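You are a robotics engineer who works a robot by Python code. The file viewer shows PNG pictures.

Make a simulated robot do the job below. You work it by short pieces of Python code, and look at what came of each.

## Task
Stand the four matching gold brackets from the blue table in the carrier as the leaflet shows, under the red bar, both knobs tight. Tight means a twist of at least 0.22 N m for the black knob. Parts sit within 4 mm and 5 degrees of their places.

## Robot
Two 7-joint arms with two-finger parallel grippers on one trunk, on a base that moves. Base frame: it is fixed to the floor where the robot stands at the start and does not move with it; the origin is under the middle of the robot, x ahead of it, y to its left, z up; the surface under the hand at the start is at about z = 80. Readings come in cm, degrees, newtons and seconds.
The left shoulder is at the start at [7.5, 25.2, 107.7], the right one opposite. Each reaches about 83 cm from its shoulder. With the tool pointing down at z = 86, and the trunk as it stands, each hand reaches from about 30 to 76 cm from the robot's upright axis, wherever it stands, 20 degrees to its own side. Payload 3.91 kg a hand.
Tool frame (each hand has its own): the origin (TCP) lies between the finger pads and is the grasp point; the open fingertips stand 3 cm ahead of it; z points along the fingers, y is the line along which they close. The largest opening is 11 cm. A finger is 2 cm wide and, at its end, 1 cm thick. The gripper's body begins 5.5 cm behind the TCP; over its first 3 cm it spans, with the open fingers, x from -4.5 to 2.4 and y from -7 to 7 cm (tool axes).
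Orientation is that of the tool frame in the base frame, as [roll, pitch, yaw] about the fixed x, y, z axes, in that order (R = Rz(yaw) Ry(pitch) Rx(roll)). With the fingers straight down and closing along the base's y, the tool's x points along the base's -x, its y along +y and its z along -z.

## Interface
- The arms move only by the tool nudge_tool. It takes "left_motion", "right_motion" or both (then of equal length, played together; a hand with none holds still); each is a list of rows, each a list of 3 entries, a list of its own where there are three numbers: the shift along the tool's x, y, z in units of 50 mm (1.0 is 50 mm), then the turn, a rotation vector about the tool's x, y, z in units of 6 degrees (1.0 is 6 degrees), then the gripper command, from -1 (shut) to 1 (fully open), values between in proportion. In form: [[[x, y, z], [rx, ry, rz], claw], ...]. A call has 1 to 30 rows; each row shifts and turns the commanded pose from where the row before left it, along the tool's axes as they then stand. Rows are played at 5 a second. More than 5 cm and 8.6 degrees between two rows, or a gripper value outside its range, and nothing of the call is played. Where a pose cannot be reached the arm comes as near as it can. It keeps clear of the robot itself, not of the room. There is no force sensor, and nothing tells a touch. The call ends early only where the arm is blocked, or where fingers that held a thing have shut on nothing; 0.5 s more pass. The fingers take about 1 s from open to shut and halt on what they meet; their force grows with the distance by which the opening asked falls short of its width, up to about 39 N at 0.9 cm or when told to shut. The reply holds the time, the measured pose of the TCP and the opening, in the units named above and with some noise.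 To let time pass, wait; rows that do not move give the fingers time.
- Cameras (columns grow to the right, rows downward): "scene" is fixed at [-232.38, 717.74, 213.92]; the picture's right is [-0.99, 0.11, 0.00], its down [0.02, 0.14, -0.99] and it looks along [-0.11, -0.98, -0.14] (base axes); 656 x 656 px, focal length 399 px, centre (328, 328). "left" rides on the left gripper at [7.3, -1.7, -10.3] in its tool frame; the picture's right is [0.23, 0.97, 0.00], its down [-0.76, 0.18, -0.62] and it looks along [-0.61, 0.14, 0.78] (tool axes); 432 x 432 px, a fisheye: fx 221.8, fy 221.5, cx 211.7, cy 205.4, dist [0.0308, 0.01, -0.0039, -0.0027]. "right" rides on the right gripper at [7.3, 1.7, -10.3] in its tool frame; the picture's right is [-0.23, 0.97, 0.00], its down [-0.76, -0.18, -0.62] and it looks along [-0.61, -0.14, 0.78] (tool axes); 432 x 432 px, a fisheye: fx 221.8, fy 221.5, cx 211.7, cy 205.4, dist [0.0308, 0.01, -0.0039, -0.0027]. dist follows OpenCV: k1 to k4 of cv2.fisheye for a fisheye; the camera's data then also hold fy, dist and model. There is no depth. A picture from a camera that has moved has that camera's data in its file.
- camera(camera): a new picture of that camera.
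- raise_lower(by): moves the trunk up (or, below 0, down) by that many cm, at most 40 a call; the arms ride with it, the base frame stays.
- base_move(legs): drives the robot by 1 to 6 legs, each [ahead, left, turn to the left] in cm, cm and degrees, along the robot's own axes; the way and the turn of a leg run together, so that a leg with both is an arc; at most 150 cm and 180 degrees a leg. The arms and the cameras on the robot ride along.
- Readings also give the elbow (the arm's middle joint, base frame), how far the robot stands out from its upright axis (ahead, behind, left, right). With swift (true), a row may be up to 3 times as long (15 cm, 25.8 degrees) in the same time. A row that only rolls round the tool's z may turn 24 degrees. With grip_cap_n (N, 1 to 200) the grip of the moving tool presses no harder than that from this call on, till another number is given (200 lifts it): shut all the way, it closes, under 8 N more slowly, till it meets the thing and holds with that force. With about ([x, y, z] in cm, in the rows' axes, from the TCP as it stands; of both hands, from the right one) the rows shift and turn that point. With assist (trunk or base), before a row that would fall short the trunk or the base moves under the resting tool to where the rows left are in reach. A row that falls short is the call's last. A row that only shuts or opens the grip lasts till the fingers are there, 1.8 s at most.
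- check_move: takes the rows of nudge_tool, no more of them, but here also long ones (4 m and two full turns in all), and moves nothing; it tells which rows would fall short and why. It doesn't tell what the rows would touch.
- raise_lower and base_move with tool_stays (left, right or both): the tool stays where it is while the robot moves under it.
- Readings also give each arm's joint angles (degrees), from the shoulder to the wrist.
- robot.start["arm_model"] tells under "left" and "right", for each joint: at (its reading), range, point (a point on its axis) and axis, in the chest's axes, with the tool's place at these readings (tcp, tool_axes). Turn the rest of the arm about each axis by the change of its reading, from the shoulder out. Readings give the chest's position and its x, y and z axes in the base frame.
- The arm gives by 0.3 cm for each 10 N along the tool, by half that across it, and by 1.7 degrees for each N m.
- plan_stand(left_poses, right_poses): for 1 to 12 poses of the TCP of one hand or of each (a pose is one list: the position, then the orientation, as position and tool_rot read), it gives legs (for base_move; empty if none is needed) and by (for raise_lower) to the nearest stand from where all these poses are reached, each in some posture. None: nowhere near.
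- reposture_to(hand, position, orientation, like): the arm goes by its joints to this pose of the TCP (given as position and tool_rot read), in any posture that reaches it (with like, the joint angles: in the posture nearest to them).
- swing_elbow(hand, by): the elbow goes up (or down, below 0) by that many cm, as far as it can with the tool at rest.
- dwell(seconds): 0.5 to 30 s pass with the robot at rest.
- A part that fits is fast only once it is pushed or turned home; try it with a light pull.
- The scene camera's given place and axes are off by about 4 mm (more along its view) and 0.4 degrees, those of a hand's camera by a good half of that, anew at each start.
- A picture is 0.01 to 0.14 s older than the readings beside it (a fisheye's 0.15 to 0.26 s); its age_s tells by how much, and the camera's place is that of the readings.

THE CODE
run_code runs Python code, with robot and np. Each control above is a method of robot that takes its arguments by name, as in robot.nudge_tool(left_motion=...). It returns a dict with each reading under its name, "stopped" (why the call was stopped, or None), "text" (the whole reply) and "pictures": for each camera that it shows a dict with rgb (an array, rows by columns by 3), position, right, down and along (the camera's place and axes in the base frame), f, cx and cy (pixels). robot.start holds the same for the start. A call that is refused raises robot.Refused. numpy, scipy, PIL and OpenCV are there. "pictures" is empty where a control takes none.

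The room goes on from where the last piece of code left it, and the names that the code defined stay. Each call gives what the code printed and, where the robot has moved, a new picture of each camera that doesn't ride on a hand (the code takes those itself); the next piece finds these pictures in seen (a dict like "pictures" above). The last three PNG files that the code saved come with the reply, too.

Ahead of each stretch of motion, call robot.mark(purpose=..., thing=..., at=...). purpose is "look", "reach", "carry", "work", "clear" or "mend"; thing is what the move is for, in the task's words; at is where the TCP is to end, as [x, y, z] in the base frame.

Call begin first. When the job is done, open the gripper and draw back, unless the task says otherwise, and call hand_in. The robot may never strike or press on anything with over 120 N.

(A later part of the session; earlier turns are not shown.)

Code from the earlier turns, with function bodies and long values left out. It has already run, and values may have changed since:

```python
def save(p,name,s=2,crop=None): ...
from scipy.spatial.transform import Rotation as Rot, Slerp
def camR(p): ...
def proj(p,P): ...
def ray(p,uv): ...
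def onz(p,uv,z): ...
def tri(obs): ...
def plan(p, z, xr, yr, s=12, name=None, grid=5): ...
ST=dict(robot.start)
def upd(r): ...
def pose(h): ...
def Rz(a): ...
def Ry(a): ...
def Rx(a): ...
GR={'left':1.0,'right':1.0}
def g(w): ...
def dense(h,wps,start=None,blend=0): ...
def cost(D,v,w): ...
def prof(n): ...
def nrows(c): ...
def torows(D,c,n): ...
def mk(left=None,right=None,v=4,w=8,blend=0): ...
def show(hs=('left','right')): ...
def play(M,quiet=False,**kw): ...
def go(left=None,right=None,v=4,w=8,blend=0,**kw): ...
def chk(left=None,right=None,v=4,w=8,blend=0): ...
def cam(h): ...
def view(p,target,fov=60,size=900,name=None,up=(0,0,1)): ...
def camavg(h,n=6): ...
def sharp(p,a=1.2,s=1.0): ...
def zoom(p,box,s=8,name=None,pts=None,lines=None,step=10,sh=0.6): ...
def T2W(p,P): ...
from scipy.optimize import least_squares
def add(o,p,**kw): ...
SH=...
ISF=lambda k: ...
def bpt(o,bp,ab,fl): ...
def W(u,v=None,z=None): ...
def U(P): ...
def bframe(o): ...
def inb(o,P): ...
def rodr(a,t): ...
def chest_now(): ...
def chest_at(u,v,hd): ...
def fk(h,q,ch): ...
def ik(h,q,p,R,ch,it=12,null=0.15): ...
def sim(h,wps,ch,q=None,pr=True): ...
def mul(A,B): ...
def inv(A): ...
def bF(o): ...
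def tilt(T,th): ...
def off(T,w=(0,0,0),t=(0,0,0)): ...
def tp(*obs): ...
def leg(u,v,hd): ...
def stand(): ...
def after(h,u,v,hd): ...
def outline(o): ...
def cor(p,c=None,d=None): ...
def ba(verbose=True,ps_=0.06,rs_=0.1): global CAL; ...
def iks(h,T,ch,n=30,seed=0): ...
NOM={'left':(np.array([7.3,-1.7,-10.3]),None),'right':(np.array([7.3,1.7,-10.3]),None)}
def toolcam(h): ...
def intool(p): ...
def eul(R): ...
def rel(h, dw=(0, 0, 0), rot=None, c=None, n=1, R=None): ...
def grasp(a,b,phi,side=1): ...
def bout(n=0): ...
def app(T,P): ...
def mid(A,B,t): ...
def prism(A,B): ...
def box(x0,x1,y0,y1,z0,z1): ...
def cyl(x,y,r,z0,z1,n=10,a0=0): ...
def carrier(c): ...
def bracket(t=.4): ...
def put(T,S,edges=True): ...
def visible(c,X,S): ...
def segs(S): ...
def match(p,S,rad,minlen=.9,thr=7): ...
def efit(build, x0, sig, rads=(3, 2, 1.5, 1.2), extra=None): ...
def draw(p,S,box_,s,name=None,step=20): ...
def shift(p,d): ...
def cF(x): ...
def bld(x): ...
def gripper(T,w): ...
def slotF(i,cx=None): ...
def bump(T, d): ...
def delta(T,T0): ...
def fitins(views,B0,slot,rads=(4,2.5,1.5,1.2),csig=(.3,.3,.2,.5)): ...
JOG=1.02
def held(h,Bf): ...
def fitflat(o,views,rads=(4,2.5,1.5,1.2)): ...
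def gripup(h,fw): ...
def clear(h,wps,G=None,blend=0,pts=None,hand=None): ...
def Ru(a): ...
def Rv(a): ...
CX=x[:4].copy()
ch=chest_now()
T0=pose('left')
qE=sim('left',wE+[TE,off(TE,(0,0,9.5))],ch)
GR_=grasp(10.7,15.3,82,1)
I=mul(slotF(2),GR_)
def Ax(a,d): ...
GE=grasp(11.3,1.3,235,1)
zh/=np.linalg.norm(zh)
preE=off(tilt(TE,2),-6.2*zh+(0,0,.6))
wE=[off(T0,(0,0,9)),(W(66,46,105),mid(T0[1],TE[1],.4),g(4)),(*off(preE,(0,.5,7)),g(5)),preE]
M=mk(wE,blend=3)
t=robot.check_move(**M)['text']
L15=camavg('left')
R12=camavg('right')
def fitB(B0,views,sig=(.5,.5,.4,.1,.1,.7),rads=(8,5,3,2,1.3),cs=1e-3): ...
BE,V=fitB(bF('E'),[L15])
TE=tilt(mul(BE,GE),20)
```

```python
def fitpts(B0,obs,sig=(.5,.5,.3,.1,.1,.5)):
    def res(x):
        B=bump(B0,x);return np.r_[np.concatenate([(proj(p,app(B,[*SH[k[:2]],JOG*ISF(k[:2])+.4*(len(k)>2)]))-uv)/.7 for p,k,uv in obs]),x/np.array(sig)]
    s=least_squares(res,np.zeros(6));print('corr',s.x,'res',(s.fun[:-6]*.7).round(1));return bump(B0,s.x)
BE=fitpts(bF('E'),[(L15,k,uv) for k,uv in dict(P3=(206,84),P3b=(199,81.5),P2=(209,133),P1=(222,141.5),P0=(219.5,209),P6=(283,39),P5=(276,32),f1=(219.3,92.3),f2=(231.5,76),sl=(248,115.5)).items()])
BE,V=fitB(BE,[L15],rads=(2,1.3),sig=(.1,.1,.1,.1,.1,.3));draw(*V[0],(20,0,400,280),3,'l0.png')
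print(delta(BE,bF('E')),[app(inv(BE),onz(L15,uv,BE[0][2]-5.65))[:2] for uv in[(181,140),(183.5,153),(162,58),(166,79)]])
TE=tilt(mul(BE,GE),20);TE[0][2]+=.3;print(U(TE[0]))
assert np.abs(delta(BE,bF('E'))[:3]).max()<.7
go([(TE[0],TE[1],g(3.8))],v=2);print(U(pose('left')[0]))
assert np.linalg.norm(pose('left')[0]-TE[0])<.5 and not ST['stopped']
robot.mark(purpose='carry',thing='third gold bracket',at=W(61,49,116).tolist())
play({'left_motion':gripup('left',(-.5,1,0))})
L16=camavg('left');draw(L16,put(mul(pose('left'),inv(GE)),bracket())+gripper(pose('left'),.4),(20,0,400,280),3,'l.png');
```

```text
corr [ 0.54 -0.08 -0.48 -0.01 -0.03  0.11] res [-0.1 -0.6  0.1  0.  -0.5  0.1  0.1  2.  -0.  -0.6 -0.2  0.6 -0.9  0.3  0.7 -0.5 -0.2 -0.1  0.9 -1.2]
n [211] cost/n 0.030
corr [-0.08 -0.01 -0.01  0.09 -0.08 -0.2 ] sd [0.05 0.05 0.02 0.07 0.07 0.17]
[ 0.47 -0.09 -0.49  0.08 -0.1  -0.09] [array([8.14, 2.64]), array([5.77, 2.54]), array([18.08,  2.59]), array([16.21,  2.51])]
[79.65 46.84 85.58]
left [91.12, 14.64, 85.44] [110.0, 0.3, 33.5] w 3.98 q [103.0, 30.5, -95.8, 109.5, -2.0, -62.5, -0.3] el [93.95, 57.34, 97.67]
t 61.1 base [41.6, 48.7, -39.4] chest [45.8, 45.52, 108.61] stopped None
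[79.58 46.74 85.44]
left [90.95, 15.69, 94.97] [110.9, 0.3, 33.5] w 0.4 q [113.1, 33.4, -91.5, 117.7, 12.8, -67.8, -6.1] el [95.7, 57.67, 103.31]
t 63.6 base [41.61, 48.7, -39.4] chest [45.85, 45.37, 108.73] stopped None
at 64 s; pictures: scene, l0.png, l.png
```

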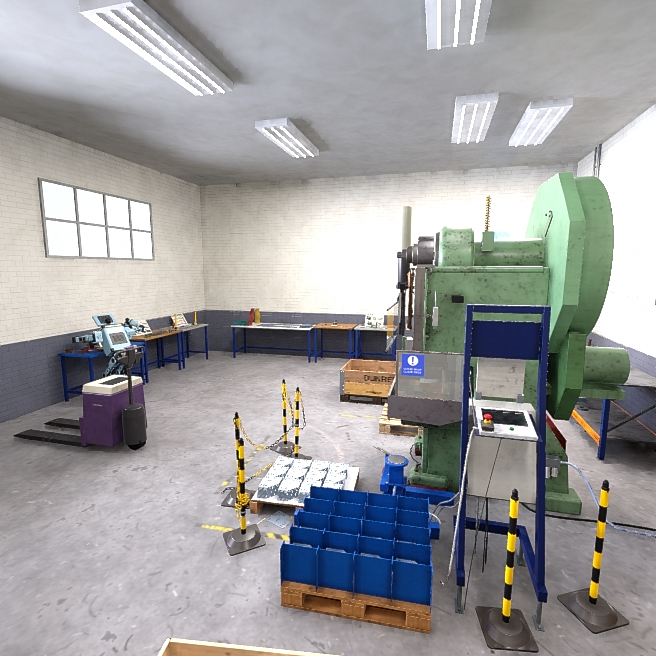

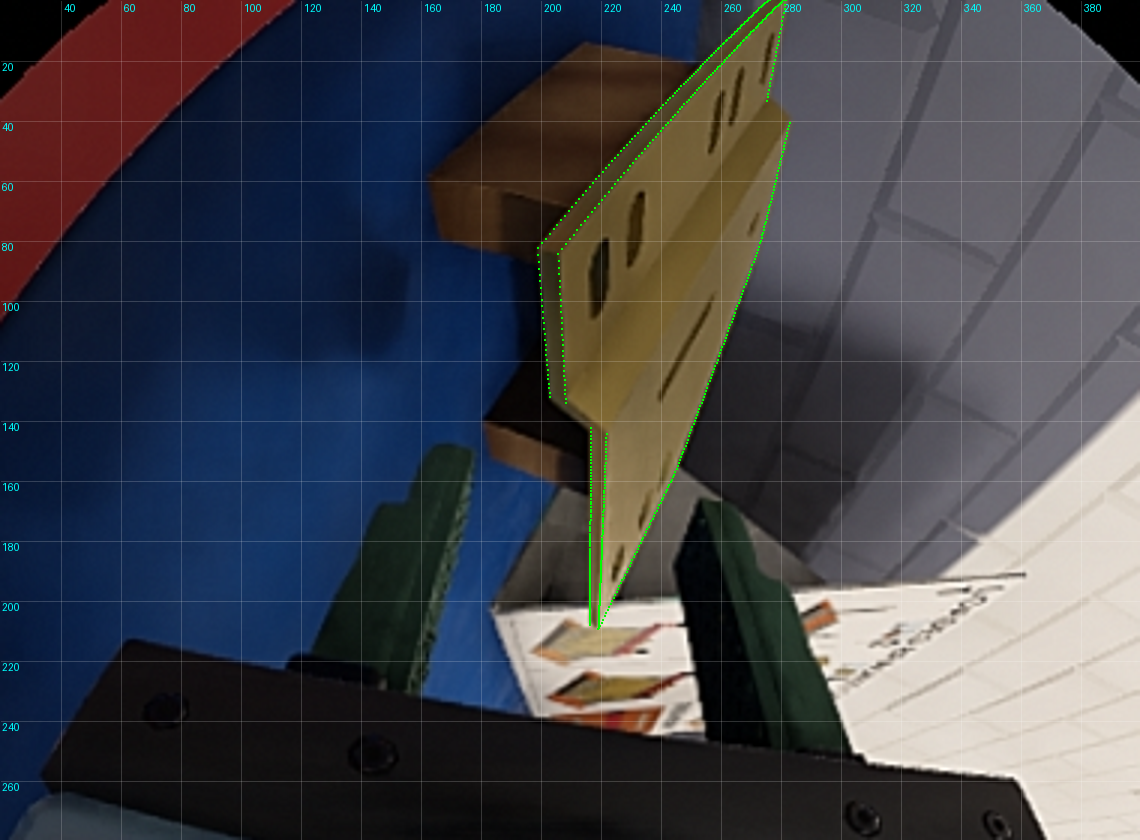

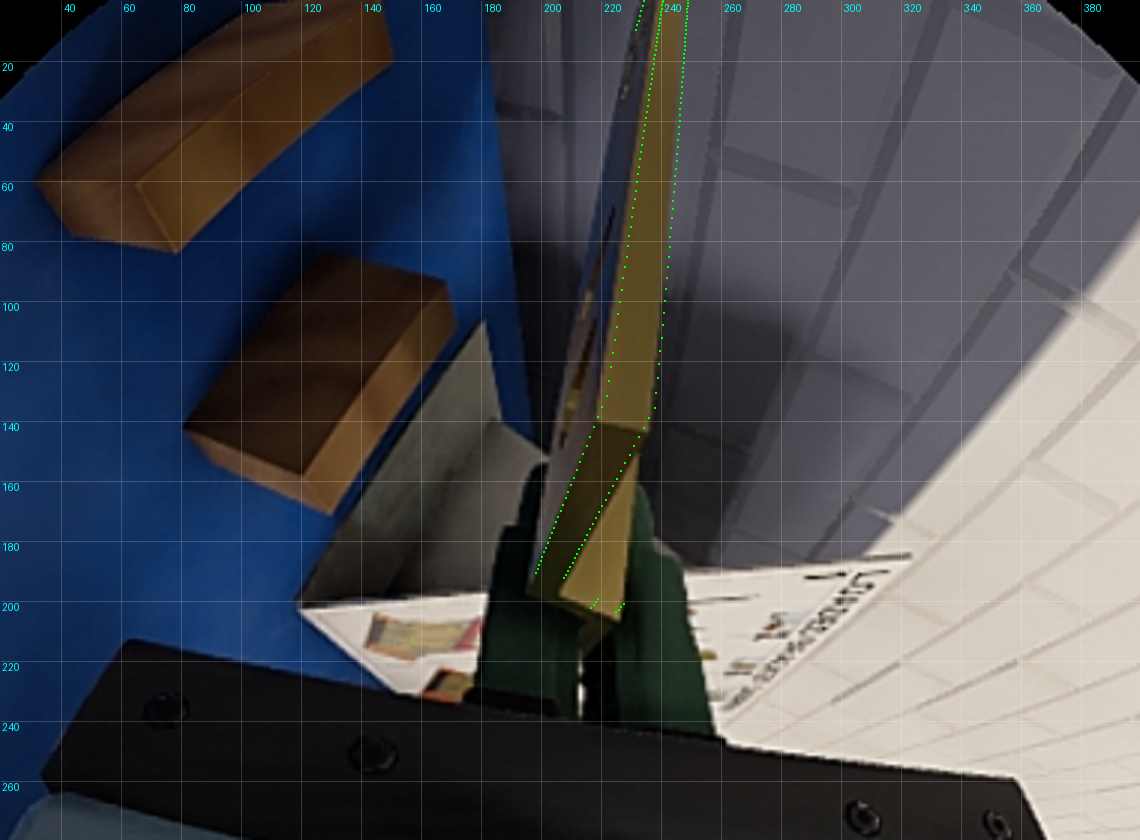

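```python
ch=chest_now();TL=pose('left');TR=pose('right');HC={}
for key in [((62,42,115),-80,15,0),((62,42,115),-80,0,10),((62,42,115),-85,20,5),((62,40,115),-75,25,0)]:
    c,yaw,rl,pt=key
    Rb=Rz(yaw)*bF('E')[1]*Ax((1,0,0),pt)*Ax((0,1,0),rl);Hb=(W(c)-Rb.apply([11,8.4,0]),Rb)
    HL=mul(Hb,GE);HR=mul(Hb,GR_);print(key,U(HL[0]),U(HR[0]))
    wl=[(W(76,56,110),tilt((0,mid(TL[1],HL[1],.5)),10)[1]),HL];wr=[(W(54,14,112),mid(TR[1],HR[1],.55),g(6)),(*off(HR,t=(0,0,-7)),g(4.5))]
    HC[key]=(Hb,HL,HR,wl,wr)
    sim('left',wl,ch);sim('right',wr+[HR],ch);clear('left',wl,GE,4);chk(wl,wr+[HR],blend=4)
```

```text
((62, 42, 115), -80, 15, 0) [ 61.1   49.05 114.88] [ 62.97  35.16 114.73]
l q [143.  58. -99. 118. 101. -26. -89.] err 0.0/0.0 elbow [ 62. 102. 115.] wrist [ 71.  73. 117.] minz 103
l q [ 113.   43.  -61.  118.  133.  -38. -137.] err 0.0/0.0 elbow [ 67.  94. 105.] wrist [ 69.  66. 118.] minz 105
r q [ 132.   64.  -82.   78.  157. -108.  -29.] err 0.0/0.0 elbow [ 27.   2. 111.] wrist [ 56.  -3. 121.] minz 111
r q [103.  47. -50.  86. 161. -79.  10.] err 0.0/0.0 elbow [ 36.   6. 102.] wrist [ 64.   9. 114.] minz 102
r q [ 97.  40. -42.  95. 151. -70.  18.] err 0.0/0.0 elbow [38.  8. 99.] wrist [ 64.  16. 114.] minz 99
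{'load': {'postL': 10.6, 'postR': 19.1, 'leaf': 4.7, 'placed': 10.8, 'zmin': 89.8, 'umax': 94.5}, 'hand': {'postL': 10.3, 'postR': 29.2, 'leaf': 14.4, 'placed': 11.7, 'zmin': 90.4, 'umax': 82.9}}
every row is in reach
((62, 42, 115), -80, 0, 10) [ 61.07  48.97 116.04] [ 62.88  35.29 113.6 ]
l q [139.  58. -92. 116. 102. -33. -83.] err 0.0/0.0 elbow [ 62. 102. 114.] wrist [ 72.  73. 118.] minz 103
l q [ 115.   43.  -62.  116.  136.  -39. -120.] err 0.0/0.0 elbow [ 67.  94. 106.] wrist [ 69.  66. 119.] minz 106
r q [ 130.   62.  -82.   75.  161. -111.  -21.] err 0.0/0.0 elbow [ 28.   2. 111.] wrist [ 58.  -3. 119.] minz 111
r q [ 92.  44. -40.  88. 161. -77.  25.] err 0.0/0.0 elbow [35.  7. 97.] wrist [ 64.  10. 109.] minz 97
r q [ 88.  36. -34.  97. 150. -69.  35.] err 0.0/0.0 elbow [38. 10. 94.] wrist [ 63.  17. 110.] minz 94
{'load': {'postL': 13.1, 'postR': 18.7, 'leaf': 4.7, 'placed': 11.0, 'zmin': 89.8, 'umax': 94.2}, 'hand': {'postL': 10.3, 'postR': 29.7, 'leaf': 14.4, 'placed': 11.7, 'zmin': 90.4, 'umax': 83.6}}
every row is in reach
((62, 42, 115), -85, 20, 5) [ 61.73  49.08 115.53] [ 62.39  35.16 114.11]
l q [142.  57. -96. 115. 107. -31. -98.] err 0.0/0.0 elbow [ 62. 102. 115.] wrist [ 72.  73. 118.] minz 103
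l q [ 117.   40.  -62.  111.  135.  -50. -140.] err 0.0/0.0 elbow [ 67.  93. 107.] wrist [ 71.  65. 121.] minz 107
r q [ 130.   66.  -81.   79.  160. -105.  -32.] err 0.0/0.0 elbow [ 26.   2. 111.] wrist [ 55.  -3. 120.] minz 111
r q [ 93.  49. -42.  94. 162. -71.   5.] err 0.0/0.0 elbow [33.  5. 99.] wrist [ 61.   9. 111.] minz 99
r q [ 89.  40. -36. 101. 150. -63.  14.] err 0.0/0.0 elbow [37.  8. 96.] wrist [ 62.  16. 112.] minz 96
{'load': {'postL': 10.2, 'postR': 18.3, 'leaf': 4.7, 'placed': 10.1, 'zmin': 89.8, 'umax': 94.5}, 'hand': {'postL': 10.3, 'postR': 29.6, 'leaf': 14.4, 'placed': 11.7, 'zmin': 90.4, 'umax': 83.3}}
every row is in reach
((62, 40, 115), -75, 25, 0) [ 60.5   46.95 114.95] [ 63.61  33.29 114.69]
l q [144.  58. -98. 119.  91. -29. -83.] err 0.0/0.0 elbow [ 62. 102. 115.] wrist [ 70.  72. 118.] minz 103
l q [ 125.   43.  -71.  120.  121.  -32. -129.] err 0.0/0.0 elbow [ 67.  94. 110.] wrist [ 66.  65. 120.] minz 110
r q [ 131.   63.  -82.   77.  158. -110.  -35.] err 0.0/0.0 elbow [ 28.   2. 111.] wrist [ 57.  -3. 121.] minz 111
r q [105.  42. -50.  75. 163. -90.  -2.] err 0.0/0.0 elbow [ 38.   7. 102.] wrist [ 67.   8. 113.] minz 102
r q [ 98.  36. -40.  87. 153. -80.   7.] err 0.0/0.0 elbow [40.  9. 98.] wrist [ 66.  14. 114.] minz 98
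{'load': {'postL': 9.2, 'postR': 17.2, 'leaf': 4.7, 'placed': 10.1, 'zmin': 89.8, 'umax': 94.5}, 'hand': {'postL': 10.3, 'postR': 27.2, 'leaf': 14.4, 'placed': 11.7, 'zmin': 90.4, 'umax': 82.2}}
every row is in reach
at 64 s; pictures: scene
```

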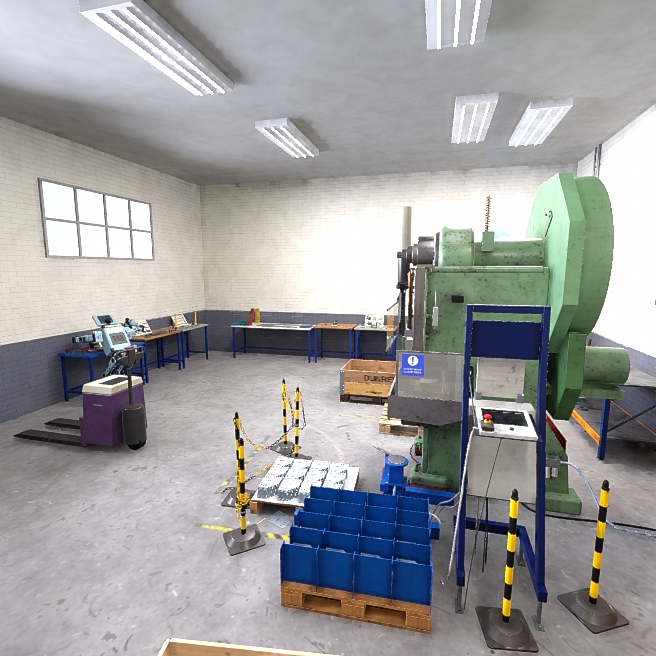

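```python
GR_=grasp(10.7,15.3,89,1)
Rb=Rz(-83)*bF('E')[1]*Ax((1,0,0),2)*Ax((0,1,0),12);Hb=(W(61.5,42,115.5)-Rb.apply([11,8.4,0]),Rb)
HL=mul(Hb,GE);HR=mul(Hb,GR_)
wl=[(W(75,57,110),tilt((0,mid(TL[1],HL[1],.45)),10)[1]),HL];wr=[(W(54,14,112),mid(TR[1],HR[1],.55),g(6)),(*off(HR,t=(0,0,-6.5)),g(4))]
clear('left',wl,GE,4);M=mk(wl,wr,blend=4,v=3.5,w=7.5);t=robot.check_move(**M)['text'];print(t);assert t.startswith('every')
play(M)
R13=camavg('right');L17=camavg('left')
Bh=mul(pose('left'),inv(GE));print(delta(Bh,Hb))
draw(R13,put(Bh,bracket())+gripper(pose('right'),4),(60,0,380,280),4,'r.png');zoom(L17,(60,0,380,280),3,'l.png',step=20);
```

```text
{'load': {'postL': 11.3, 'postR': 19.1, 'leaf': 4.7, 'placed': 10.7, 'zmin': 89.8, 'umax': 94.0}, 'hand': {'postL': 10.3, 'postR': 29.6, 'leaf': 14.4, 'placed': 11.7, 'zmin': 90.4, 'umax': 81.9}}
every row is in reach
left [74.17, 23.88, 115.19] [99.4, -9.4, -50.3] w 0.4 q [116.2, 43.5, -64.3, 116.2, 139.6, -40.3, -139.5] el [96.35, 63.7, 106.41]
right [68.88, 3.82, 114.59] [87.6, 11.8, 164.4] w 4.12 q [102.5, 44.7, -48.5, 84.4, 161.6, -82.9, 13.8] el [36.58, -7.38, 101.42]
t 67.1 base [41.6, 48.7, -39.4] chest [45.82, 45.38, 108.76] stopped None
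[-0.53  0.11 -0.45  0.33 -1.05 -0.04]
at 67 s; pictures: scene, r.png, l.png
```

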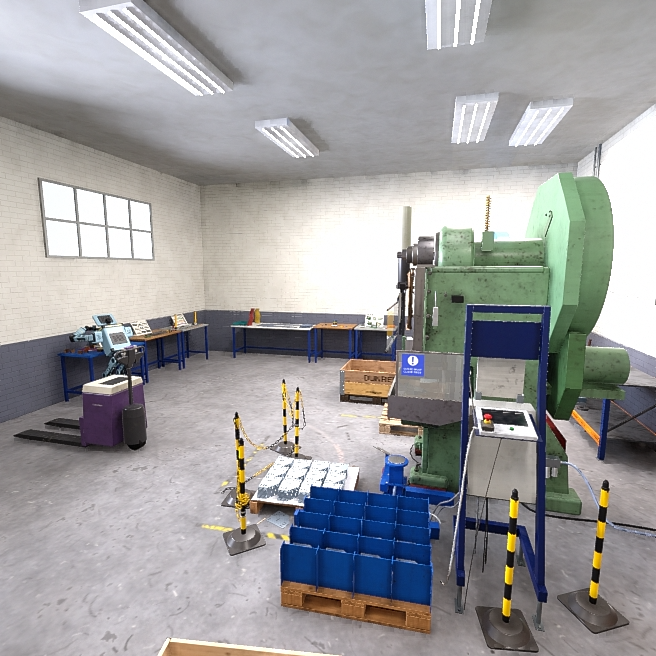

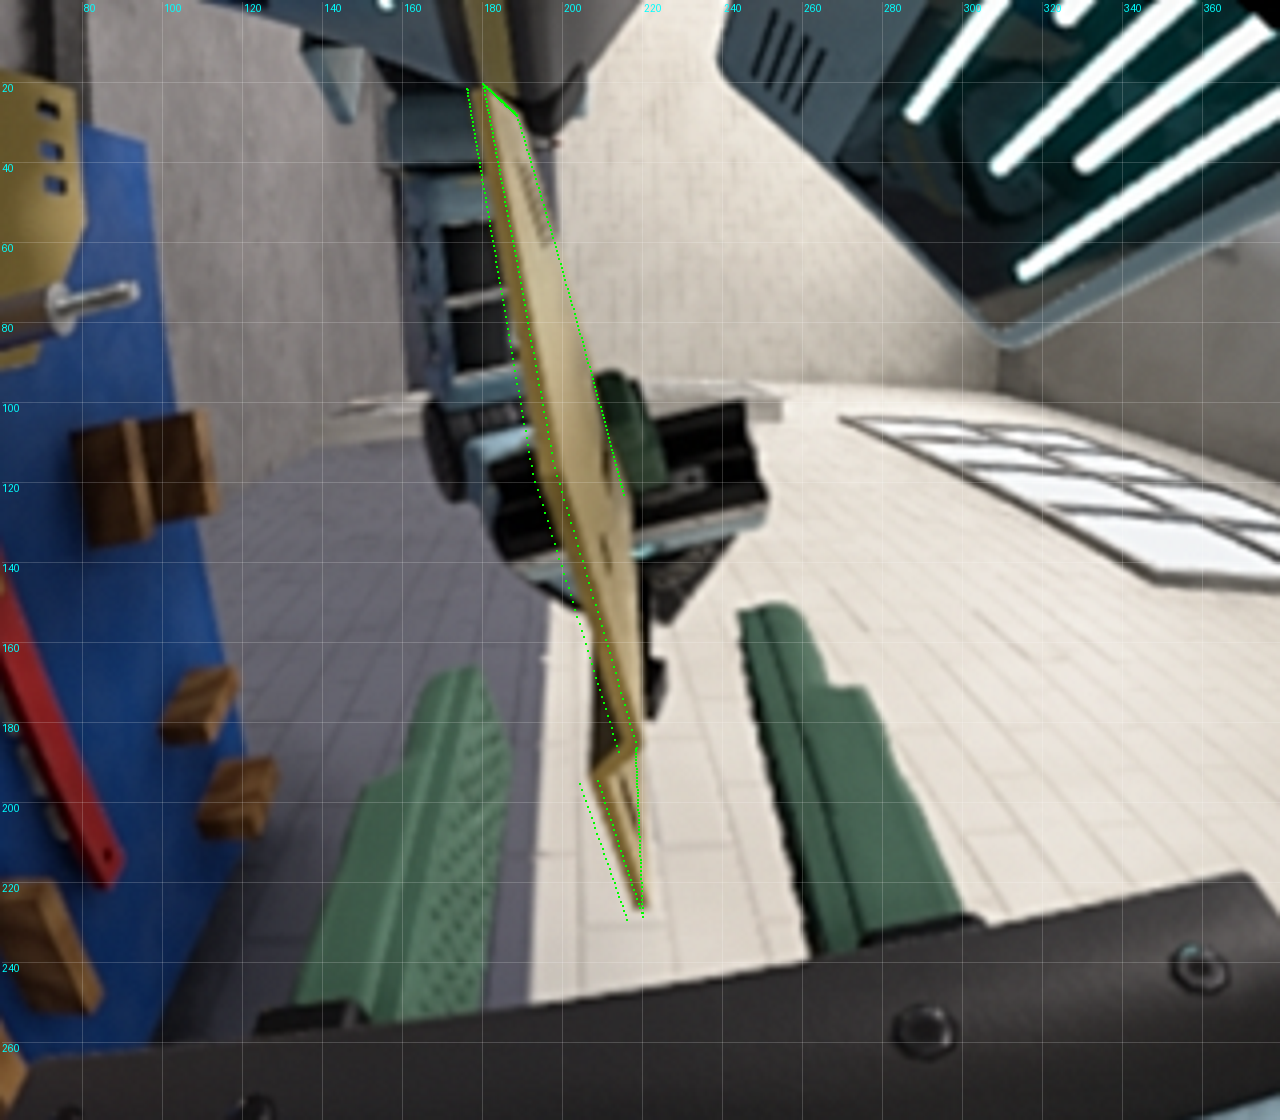

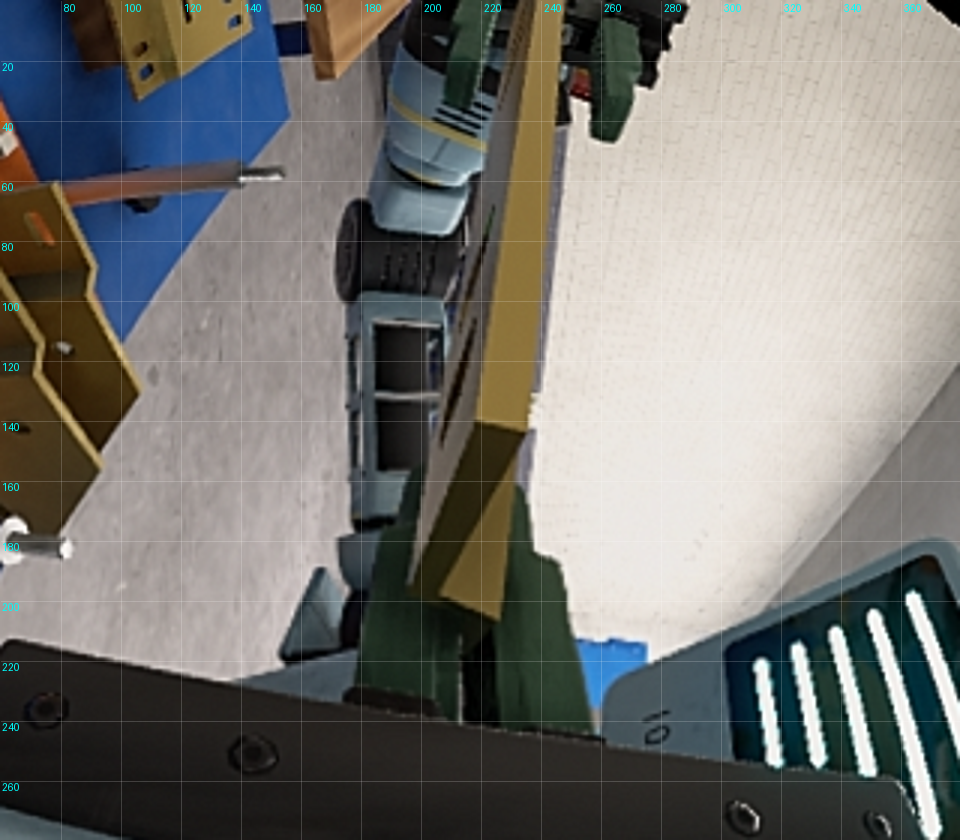

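```python
X,e=tri([(R13,(311,86)),(L17,(372,179))]);print('head',U(X),e)
Bh2=fitpts(Bh,[(R13,k,uv) for k,uv in dict(P8=(181,20.3),P8b=(177,21.5),P0=(189.3,28.5),P6=(220.3,185),P5=(211.5,193),P4=(221.5,226.3),P4b=(218,227.3)).items()],sig=(.5,.3,.4,.7,.7,1))
Bh2,V=fitB(Bh2,[R13],rads=(2,1.3),sig=(.2,.2,.2,.5,.5,.5));draw(*V[0],(140,0,280,250),5,'r0.png')
HR=mul(Bh2,GR_);d=mul(inv(pose('right')),HR);print(d[0],np.degrees(d[1].as_rotvec()))
assert abs(d[0][1])<.8 and np.degrees(d[1].magnitude())<3
robot.mark(purpose='reach',thing='third gold bracket',at=HR[0].tolist())
go(None,[(*off(HR,t=(0,0,-3)),g(3)),(*HR,g(2))],v=2)
R14=camavg('right');Bh3,V=fitB(Bh2,[R14],rads=(3,2,1.3),sig=(.2,.2,.2,.5,.5,.5));draw(*V[0],(140,0,280,250),5,'r.png')
d=mul(inv(pose('right')),mul(Bh3,GR_));print(d[0],np.degrees(d[1].as_rotvec()))
```

```text
head [ 57.34  44.35 128.13] [array([4.1, 5.5]), array([-7.7,  5. ])]
corr [-0.1   0.21  0.08 -0.17 -0.29  0.23] res [ 0.2  0.1  0.1  0.1 -0.2 -0.3  0.2 -0.3 -0.7 -0.1  0.4  0.4 -0.   0.1]
n [141] cost/n 0.031
corr [-0.04  0.08  0.05  0.28 -0.13  0.26] sd [0.06 0.14 0.04 0.17 0.09 0.41]
[ 0.51 -0.14  7.07] [-0.21  0.33 -1.65]
right [70.19, 10.86, 114.65] [87.3, 13.7, 164.4] w 1.96 q [93.3, 36.3, -35.9, 95.9, 148.8, -74.9, 22.9] el [39.44, -5.62, 96.79]
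t 68.6 base [41.6, 48.7, -39.4] chest [45.91, 45.51, 108.72] stopped None
n [106] cost/n 0.048
corr [-0.16 -0.16 -0.09 -0.7   0.45 -0.24] sd [0.07 0.15 0.05 0.16 0.14 0.39]
[ 0.13  0.09 -0.21] [0.78 0.14 0.76]
at 69 s; pictures: scene, r0.png, r.png
```

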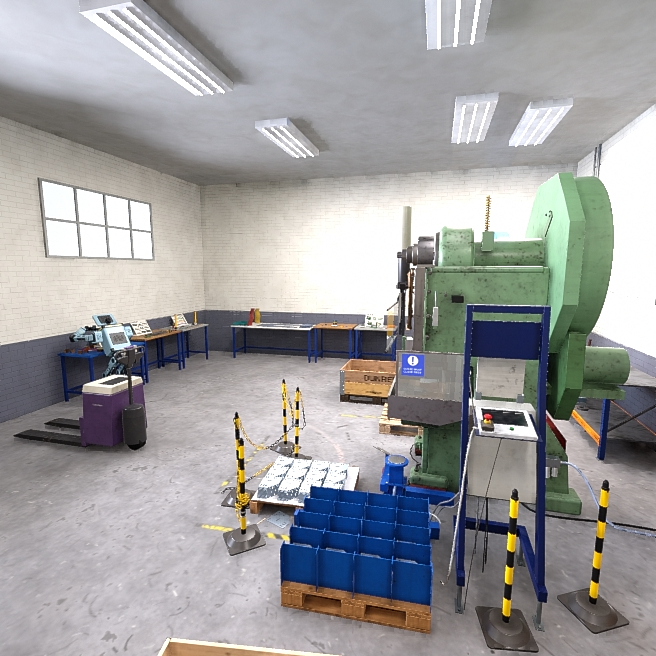

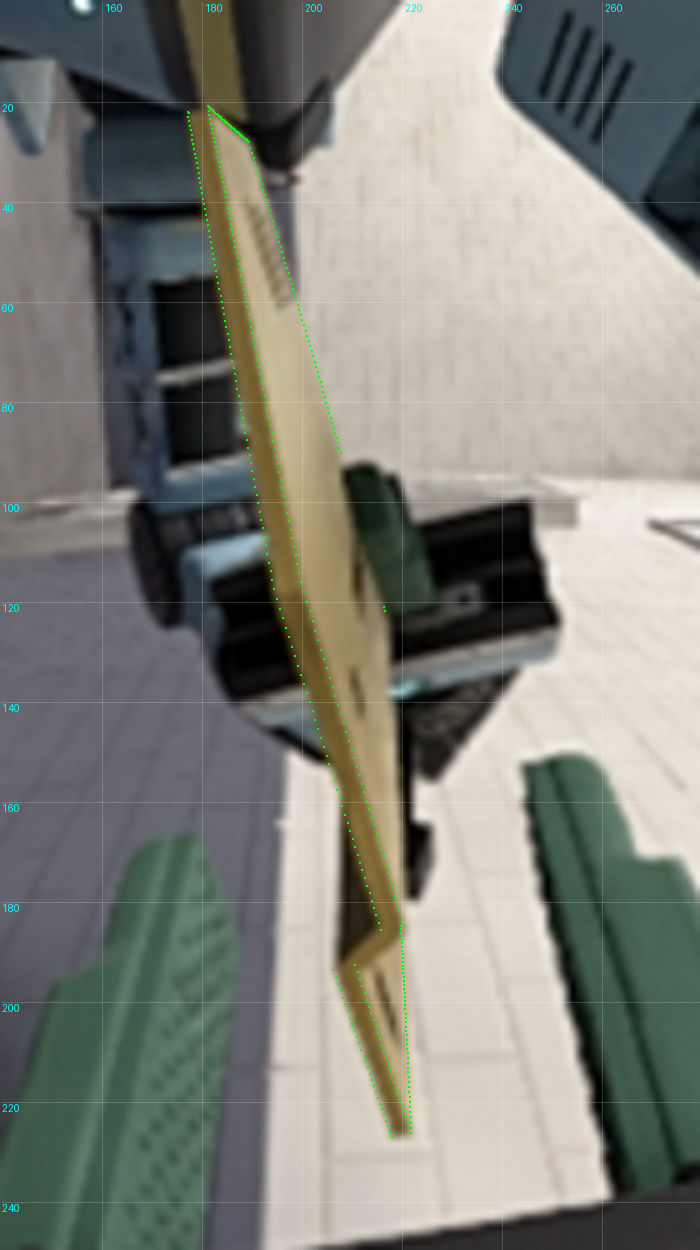

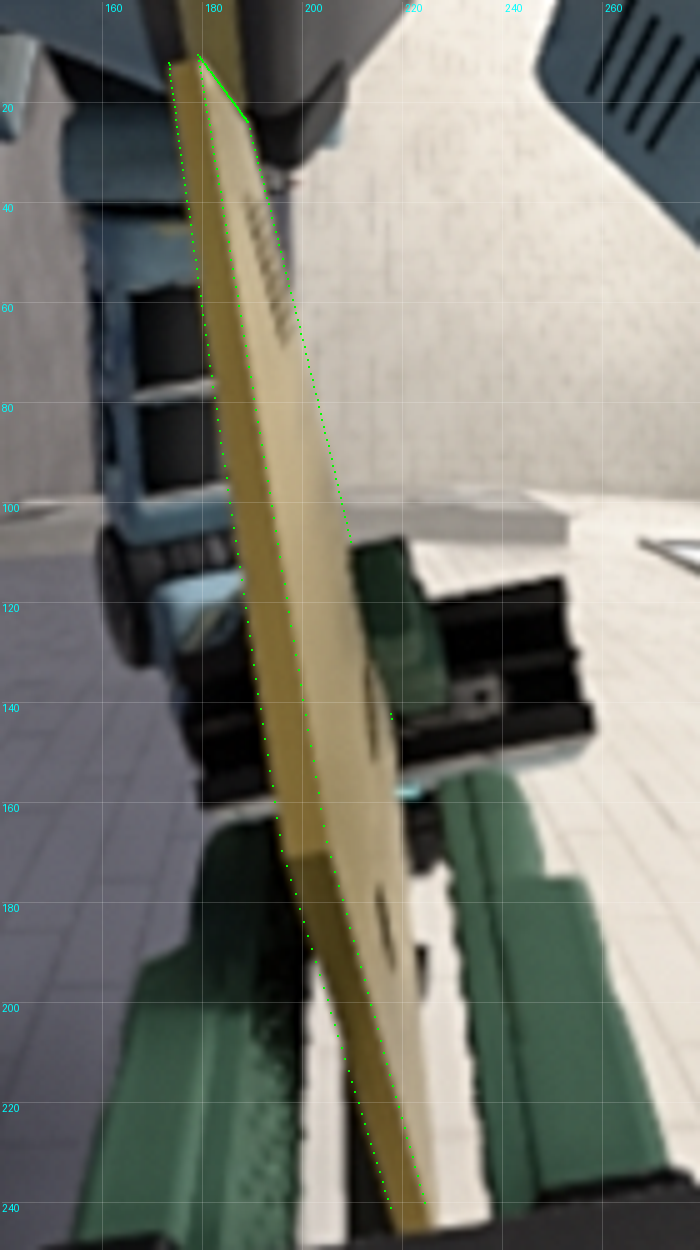

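```python
play({'right_motion':rel('right',c=-1)})
assert .25<ST['right_grip_width']<.6
robot.mark(purpose='clear',thing='third gold bracket',at=off(pose('left'),t=(0,0,-16))[0].tolist())
play({'left_motion':[[[0,0,0],[0,0,0],g(3.5)]]+[[[0,0,z],[0,0,0],g(3.5)] for z in(-.4,-.8,-.8,-.8,-.4)]})
R15=camavg('right');Bh4,V=fitB(mul(pose('right'),inv(GR_)),[R15],rads=(3,2,1.3),sig=(.2,.2,.2,.5,.5,.5));draw(*V[0],(140,0,280,250),4,'r.png')
G=GR_;I=mul(slotF(2),G);TR=pose('right')
wr=[(I[0]+W(2,-4.5,19),Ru(22)*I[1]),(I[0]+W(0,-.8,14),Ru(3)*I[1]),off(I,(0,0,7))]
clear('right',wr,G,3);sim('right',wr+[I],chest_now());chk(None,wr+[I],blend=3)
```

```text
right [70.2, 10.87, 114.67] [88.1, 13.2, 164.3] w 0.4 q [93.8, 36.6, -36.3, 96.0, 148.4, -74.9, 23.6] el [39.59, -5.64, 97.05]
t 70.1 base [41.6, 48.7, -39.4] chest [45.92, 45.52, 108.72] stopped None
left [86.26, 34.59, 117.62] [98.8, -9.7, -50.1] w 3.48 q [97.4, 52.2, -32.9, 107.0, 143.7, -69.5, -141.3] el [95.0, 70.46, 101.07]
t 72.3 base [41.6, 48.7, -39.4] chest [45.92, 45.5, 108.67] stopped None
n [64] cost/n 0.130
corr [-0.12 -0.13  0.02  0.36 -0.27  0.31] sd [0.09 0.18 0.05 0.2  0.24 0.46]
{'load': {'postL': 6.5, 'postR': 9.8, 'leaf': 17.5, 'placed': 2.8, 'zmin': 88.0, 'umax': 70.0}, 'hand': {'postL': 11.8, 'postR': 7.8, 'leaf': 21.1, 'placed': 5.4, 'zmin': 100.3, 'umax': 69.5}}
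r q [ 131.   47.  -57.  101.  123. -110.   52.] err 0.0/0.0 elbow [ 36.   6. 113.] wrist [ 55.  20. 133.] minz 97
r q [ 140.   44.  -71.  115.  117. -108.   61.] err 0.0/0.0 elbow [ 37.   7. 117.] wrist [ 53.  30. 129.] minz 114
r q [ 137.   45.  -80.  123.  110. -101.   63.] err 0.0/0.0 elbow [ 37.   7. 115.] wrist [ 53.  32. 122.] minz 115
r q [132.  47. -87. 127. 101. -94.  63.] err 0.0/0.0 elbow [ 37.   6. 112.] wrist [ 53.  32. 115.] minz 112
every row is in reach
at 72 s; pictures: scene, r.png
```

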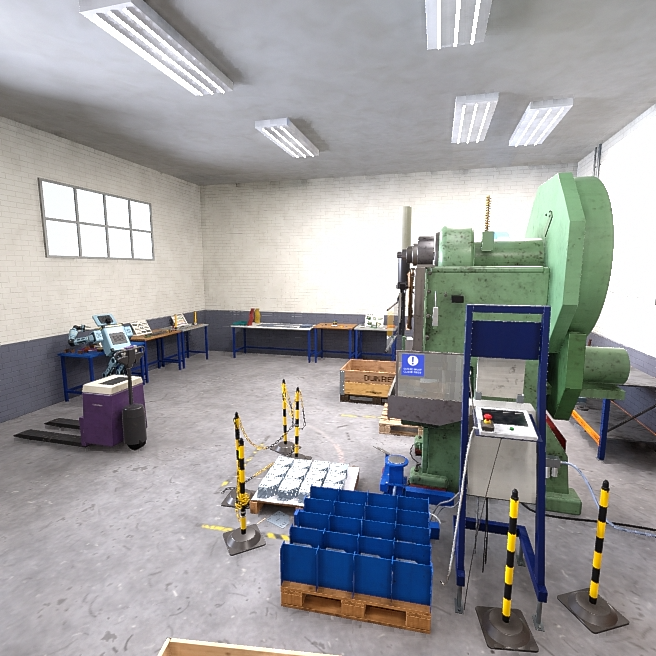

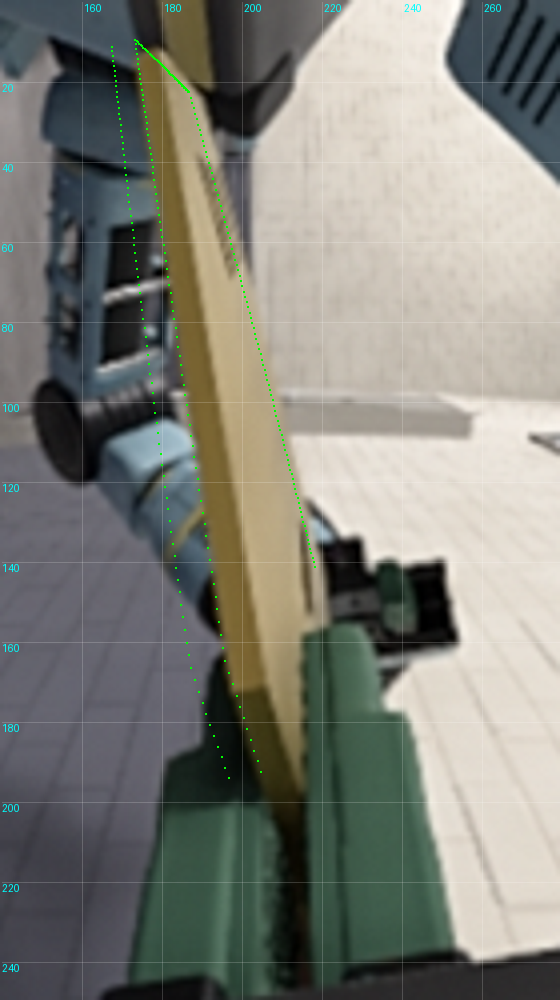

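```python
MNT={'left':np.array([7.3,-1.77,-10.3]),'right':np.array([7.43,1.57,-10.3])}
def toolof(p): return mul((p['position'],Rot.from_matrix(camR(p))),inv((MNT[p['hand']],NOM[p['hand']][1])))
Bh4=fitpts(mul(toolof(R15),inv(GR_)),[(R15,k,uv) for k,uv in dict(P8=(179,11),P8b=(173.2,12.7),P0=(190,25),P7=(204.8,171),P7b=(196,172.7)).items()],sig=(.3,.3,.1,.4,.4,1))
Bh4,V=fitB(Bh4,[R15],rads=(2,1.3),sig=(.1,.1,.1,.3,.3,.3));draw(*V[0],(140,0,280,250),4,'r0.png')
G=mul(inv(Bh4),toolof(R15));print(G[0],np.degrees((GR_[1].inv()*G[1]).as_rotvec()))
robot.mark(purpose='carry',thing='third gold bracket',at=I[0].tolist())
go(None,wr,blend=3,v=3.5,w=7)
L18=camavg('left');R16=camavg('right')
x,Bf,V=fitins([R16,L18],mul(toolof(R16),inv(G)),2)
draw(*V[0],(60,0,360,240),5,'r.png');draw(*V[1],(20,20,220,220),6,'l.png');
```

```text
corr [-0.02 -0.48 -0.04  0.   -0.   -0.05] res [ 0.   0.3 -0.1  0.3  0.2 -0.4  0.1 -0.2 -0.  -0. ]
n [103] cost/n 0.034
corr [-0.02 -0.01  0.02 -0.14 -0.16  0.02] sd [0.05 0.09 0.03 0.11 0.12 0.26]
[10.8  14.82  0.26] [-0.15 -0.01  0.14]
right [61.54, 10.45, 103.54] [178.7, 0.6, 158.8] w 0.4 q [138.7, 45.2, -81.4, 121.8, 111.6, -99.5, 61.7] el [36.44, -7.24, 115.52]
t 76.1 base [41.6, 48.7, -39.4] chest [45.91, 45.5, 108.71] stopped None
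n [504, 654] cost/n 0.072
carrier [52.24 34.25 80.88 -0.03] bracket corr [ 0.01 -0.01 -0.27  0.24 -0.11  0.15] cams [-0.07 -0.04  0.03  0.22 -0.   -0.02  0.06  0.05 -0.05 -0.1   0.07  0.  ]
bracket - slot [0.16 0.62 7.57 1.27 0.17 0.41]
at 76 s; pictures: scene, r0.png, r.png, l.png
```

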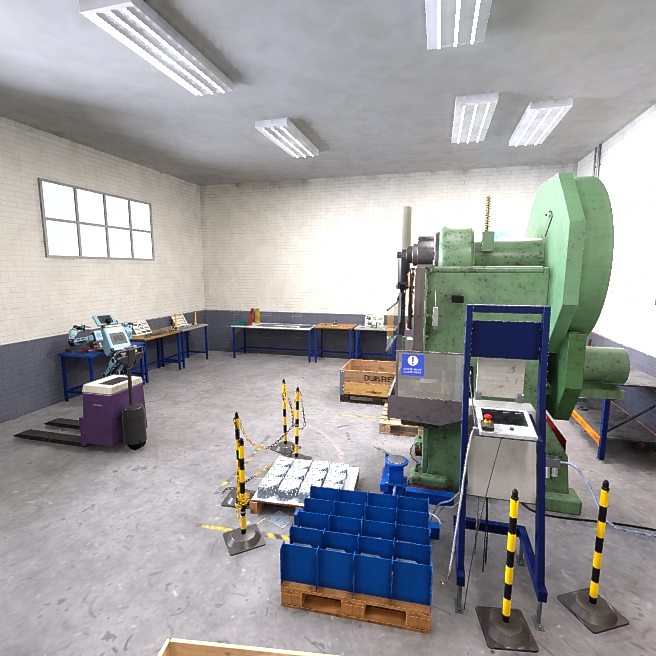

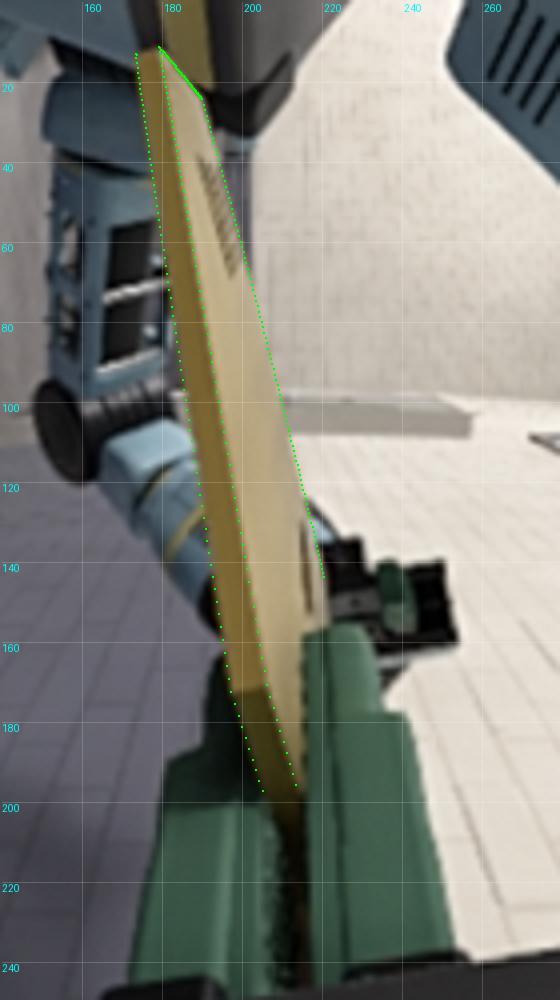

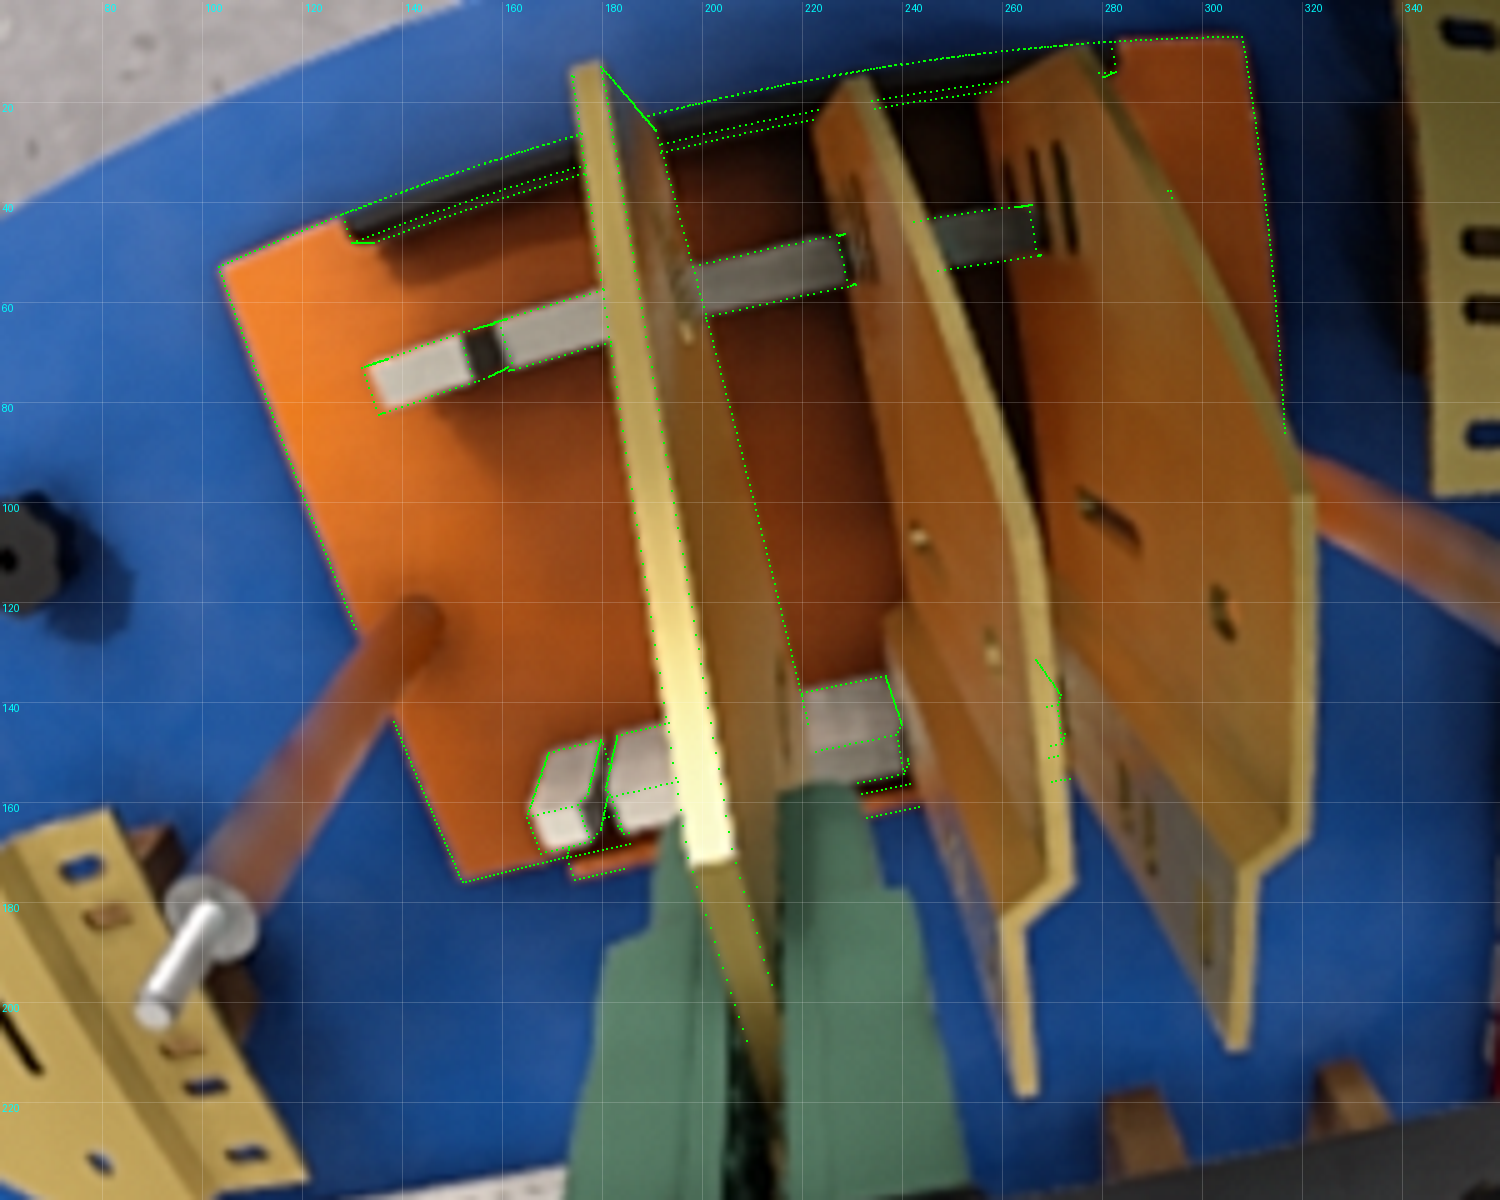

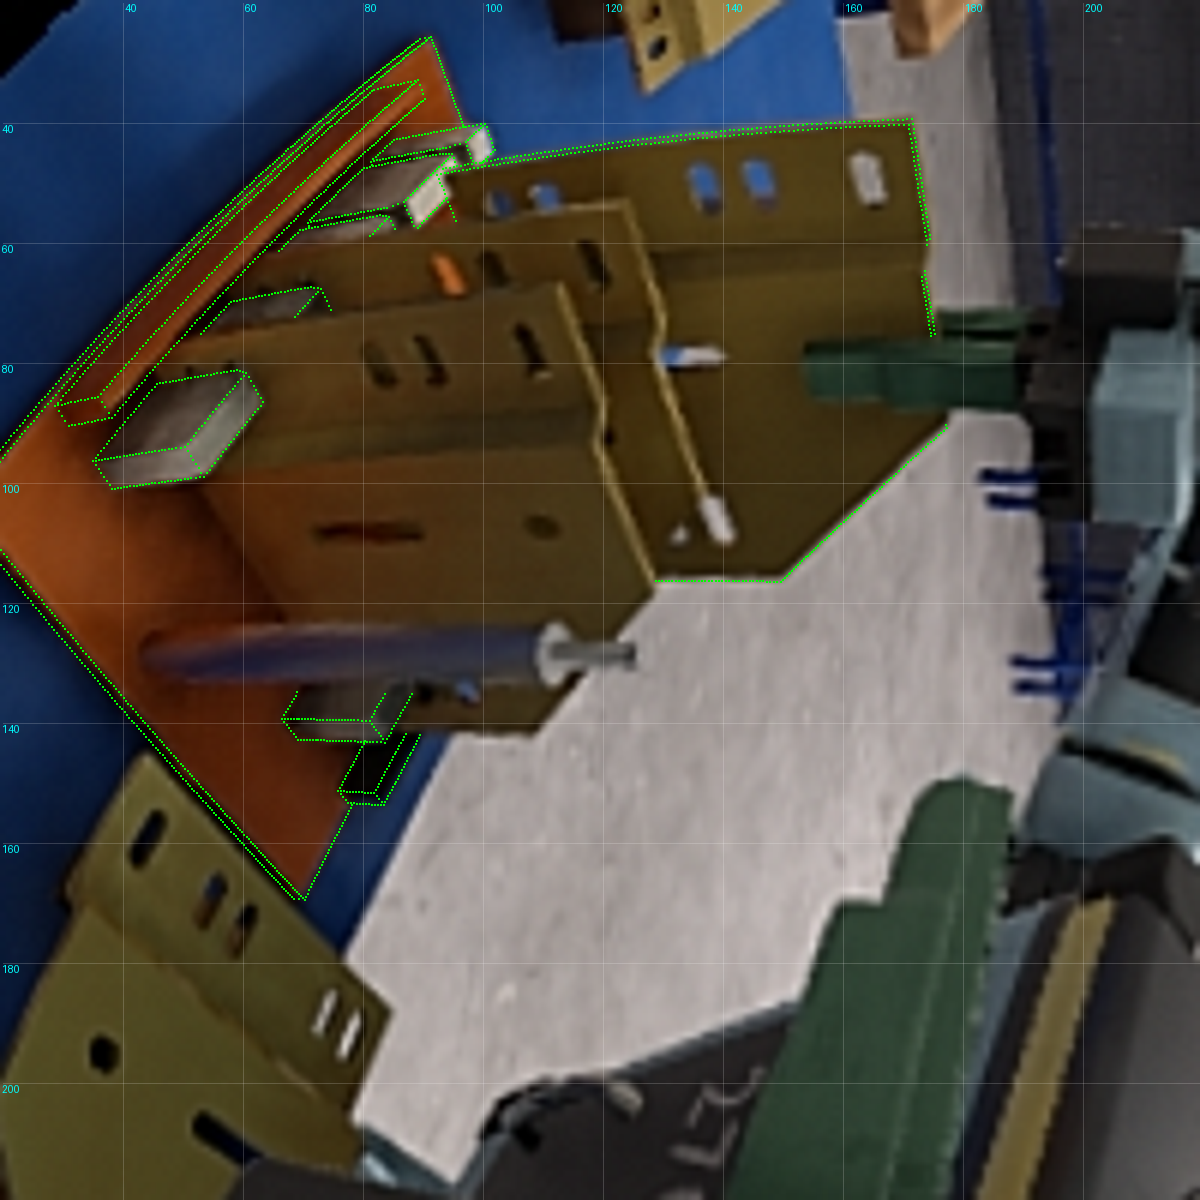

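```python
def insert(h,o,slot,x,Bf,ph,boxes):
    global CX
    CX=x[:4].copy();G=held(h,Bf);I=mul(slotF(slot),G);Gc=mul(inv(Bf),toolof(ph))
    go(**{h:[off(I,(0,0,5.4)),off(I,(0,0,2.9))]},v=.8,w=1.5)
    a=camavg(h);b=camavg(o)
    x,Bf,V=fitins([a,b],mul(toolof(a),inv(Gc)),slot);d=delta(Bf,slotF(slot,x))
    if abs(d[0])<.3 and abs(d[1])<.2 and d[2]<3.3 and abs(d[4])<1:
        p0=pose(h)[0]
        play({h+'_motion':rel(h,(-d[0]*.7,0,-.5))+rel(h,(0,0,.5-d[2]-.08),n=4)});print(U(pose(h)[0]-p0))
        a=camavg(h);b=camavg(o)
        x,Bf,V=fitins([a,b],mul(toolof(a),inv(Gc)),slot)
    draw(*V[0],boxes[0],4,'a.png');draw(*V[1],boxes[1],5,'b.png');return x,Bf,a,b
x,Bf,R17,L19=insert('right','left',2,x,Bf,R16,[(60,0,360,260),(20,20,220,220)])
```

```text
right [61.05, 10.34, 98.82] [-180.0, 0.7, 158.5] w 0.4 q [133.8, 46.4, -84.3, 126.0, 105.1, -96.5, 63.4] el [36.31, -7.69, 113.52]
t 78.1 base [41.6, 48.7, -39.4] chest [45.91, 45.5, 108.71] stopped None
n [452, 638] cost/n 0.074
carrier [52.1  34.39 80.82 -0.06] bracket corr [ 0.1  -0.08 -0.02 -0.13 -0.14 -0.06] cams [-0.06  0.02  0.06 -0.04 -0.07 -0.09  0.04  0.1  -0.02 -0.2   0.07 -0.12]
bracket - slot [-0.14  0.03  2.8  -0.    0.14 -0.01]
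right [61.2, 10.3, 96.04] [-179.9, 0.9, 158.5] w 0.4 q [130.6, 46.8, -85.9, 127.3, 100.9, -94.3, 63.5] el [35.97, -7.66, 111.81]
t 79.4 base [41.6, 48.7, -39.4] chest [45.89, 45.54, 108.71] stopped None
[ 0.15  0.02 -2.78]
n [387, 598] cost/n 0.072
carrier [52.19 34.4  80.93 -0.  ] bracket corr [-0.05 -0.07 -0.08 -0.12  0.31 -0.11] cams [-0.06 -0.02  0.07 -0.01 -0.09 -0.07  0.05  0.08 -0.04 -0.12  0.08 -0.09]
bracket - slot [-0.11  0.01  0.02 -0.07  0.44 -0.07]
at 79 s; pictures: scene, a.png, b.png
```

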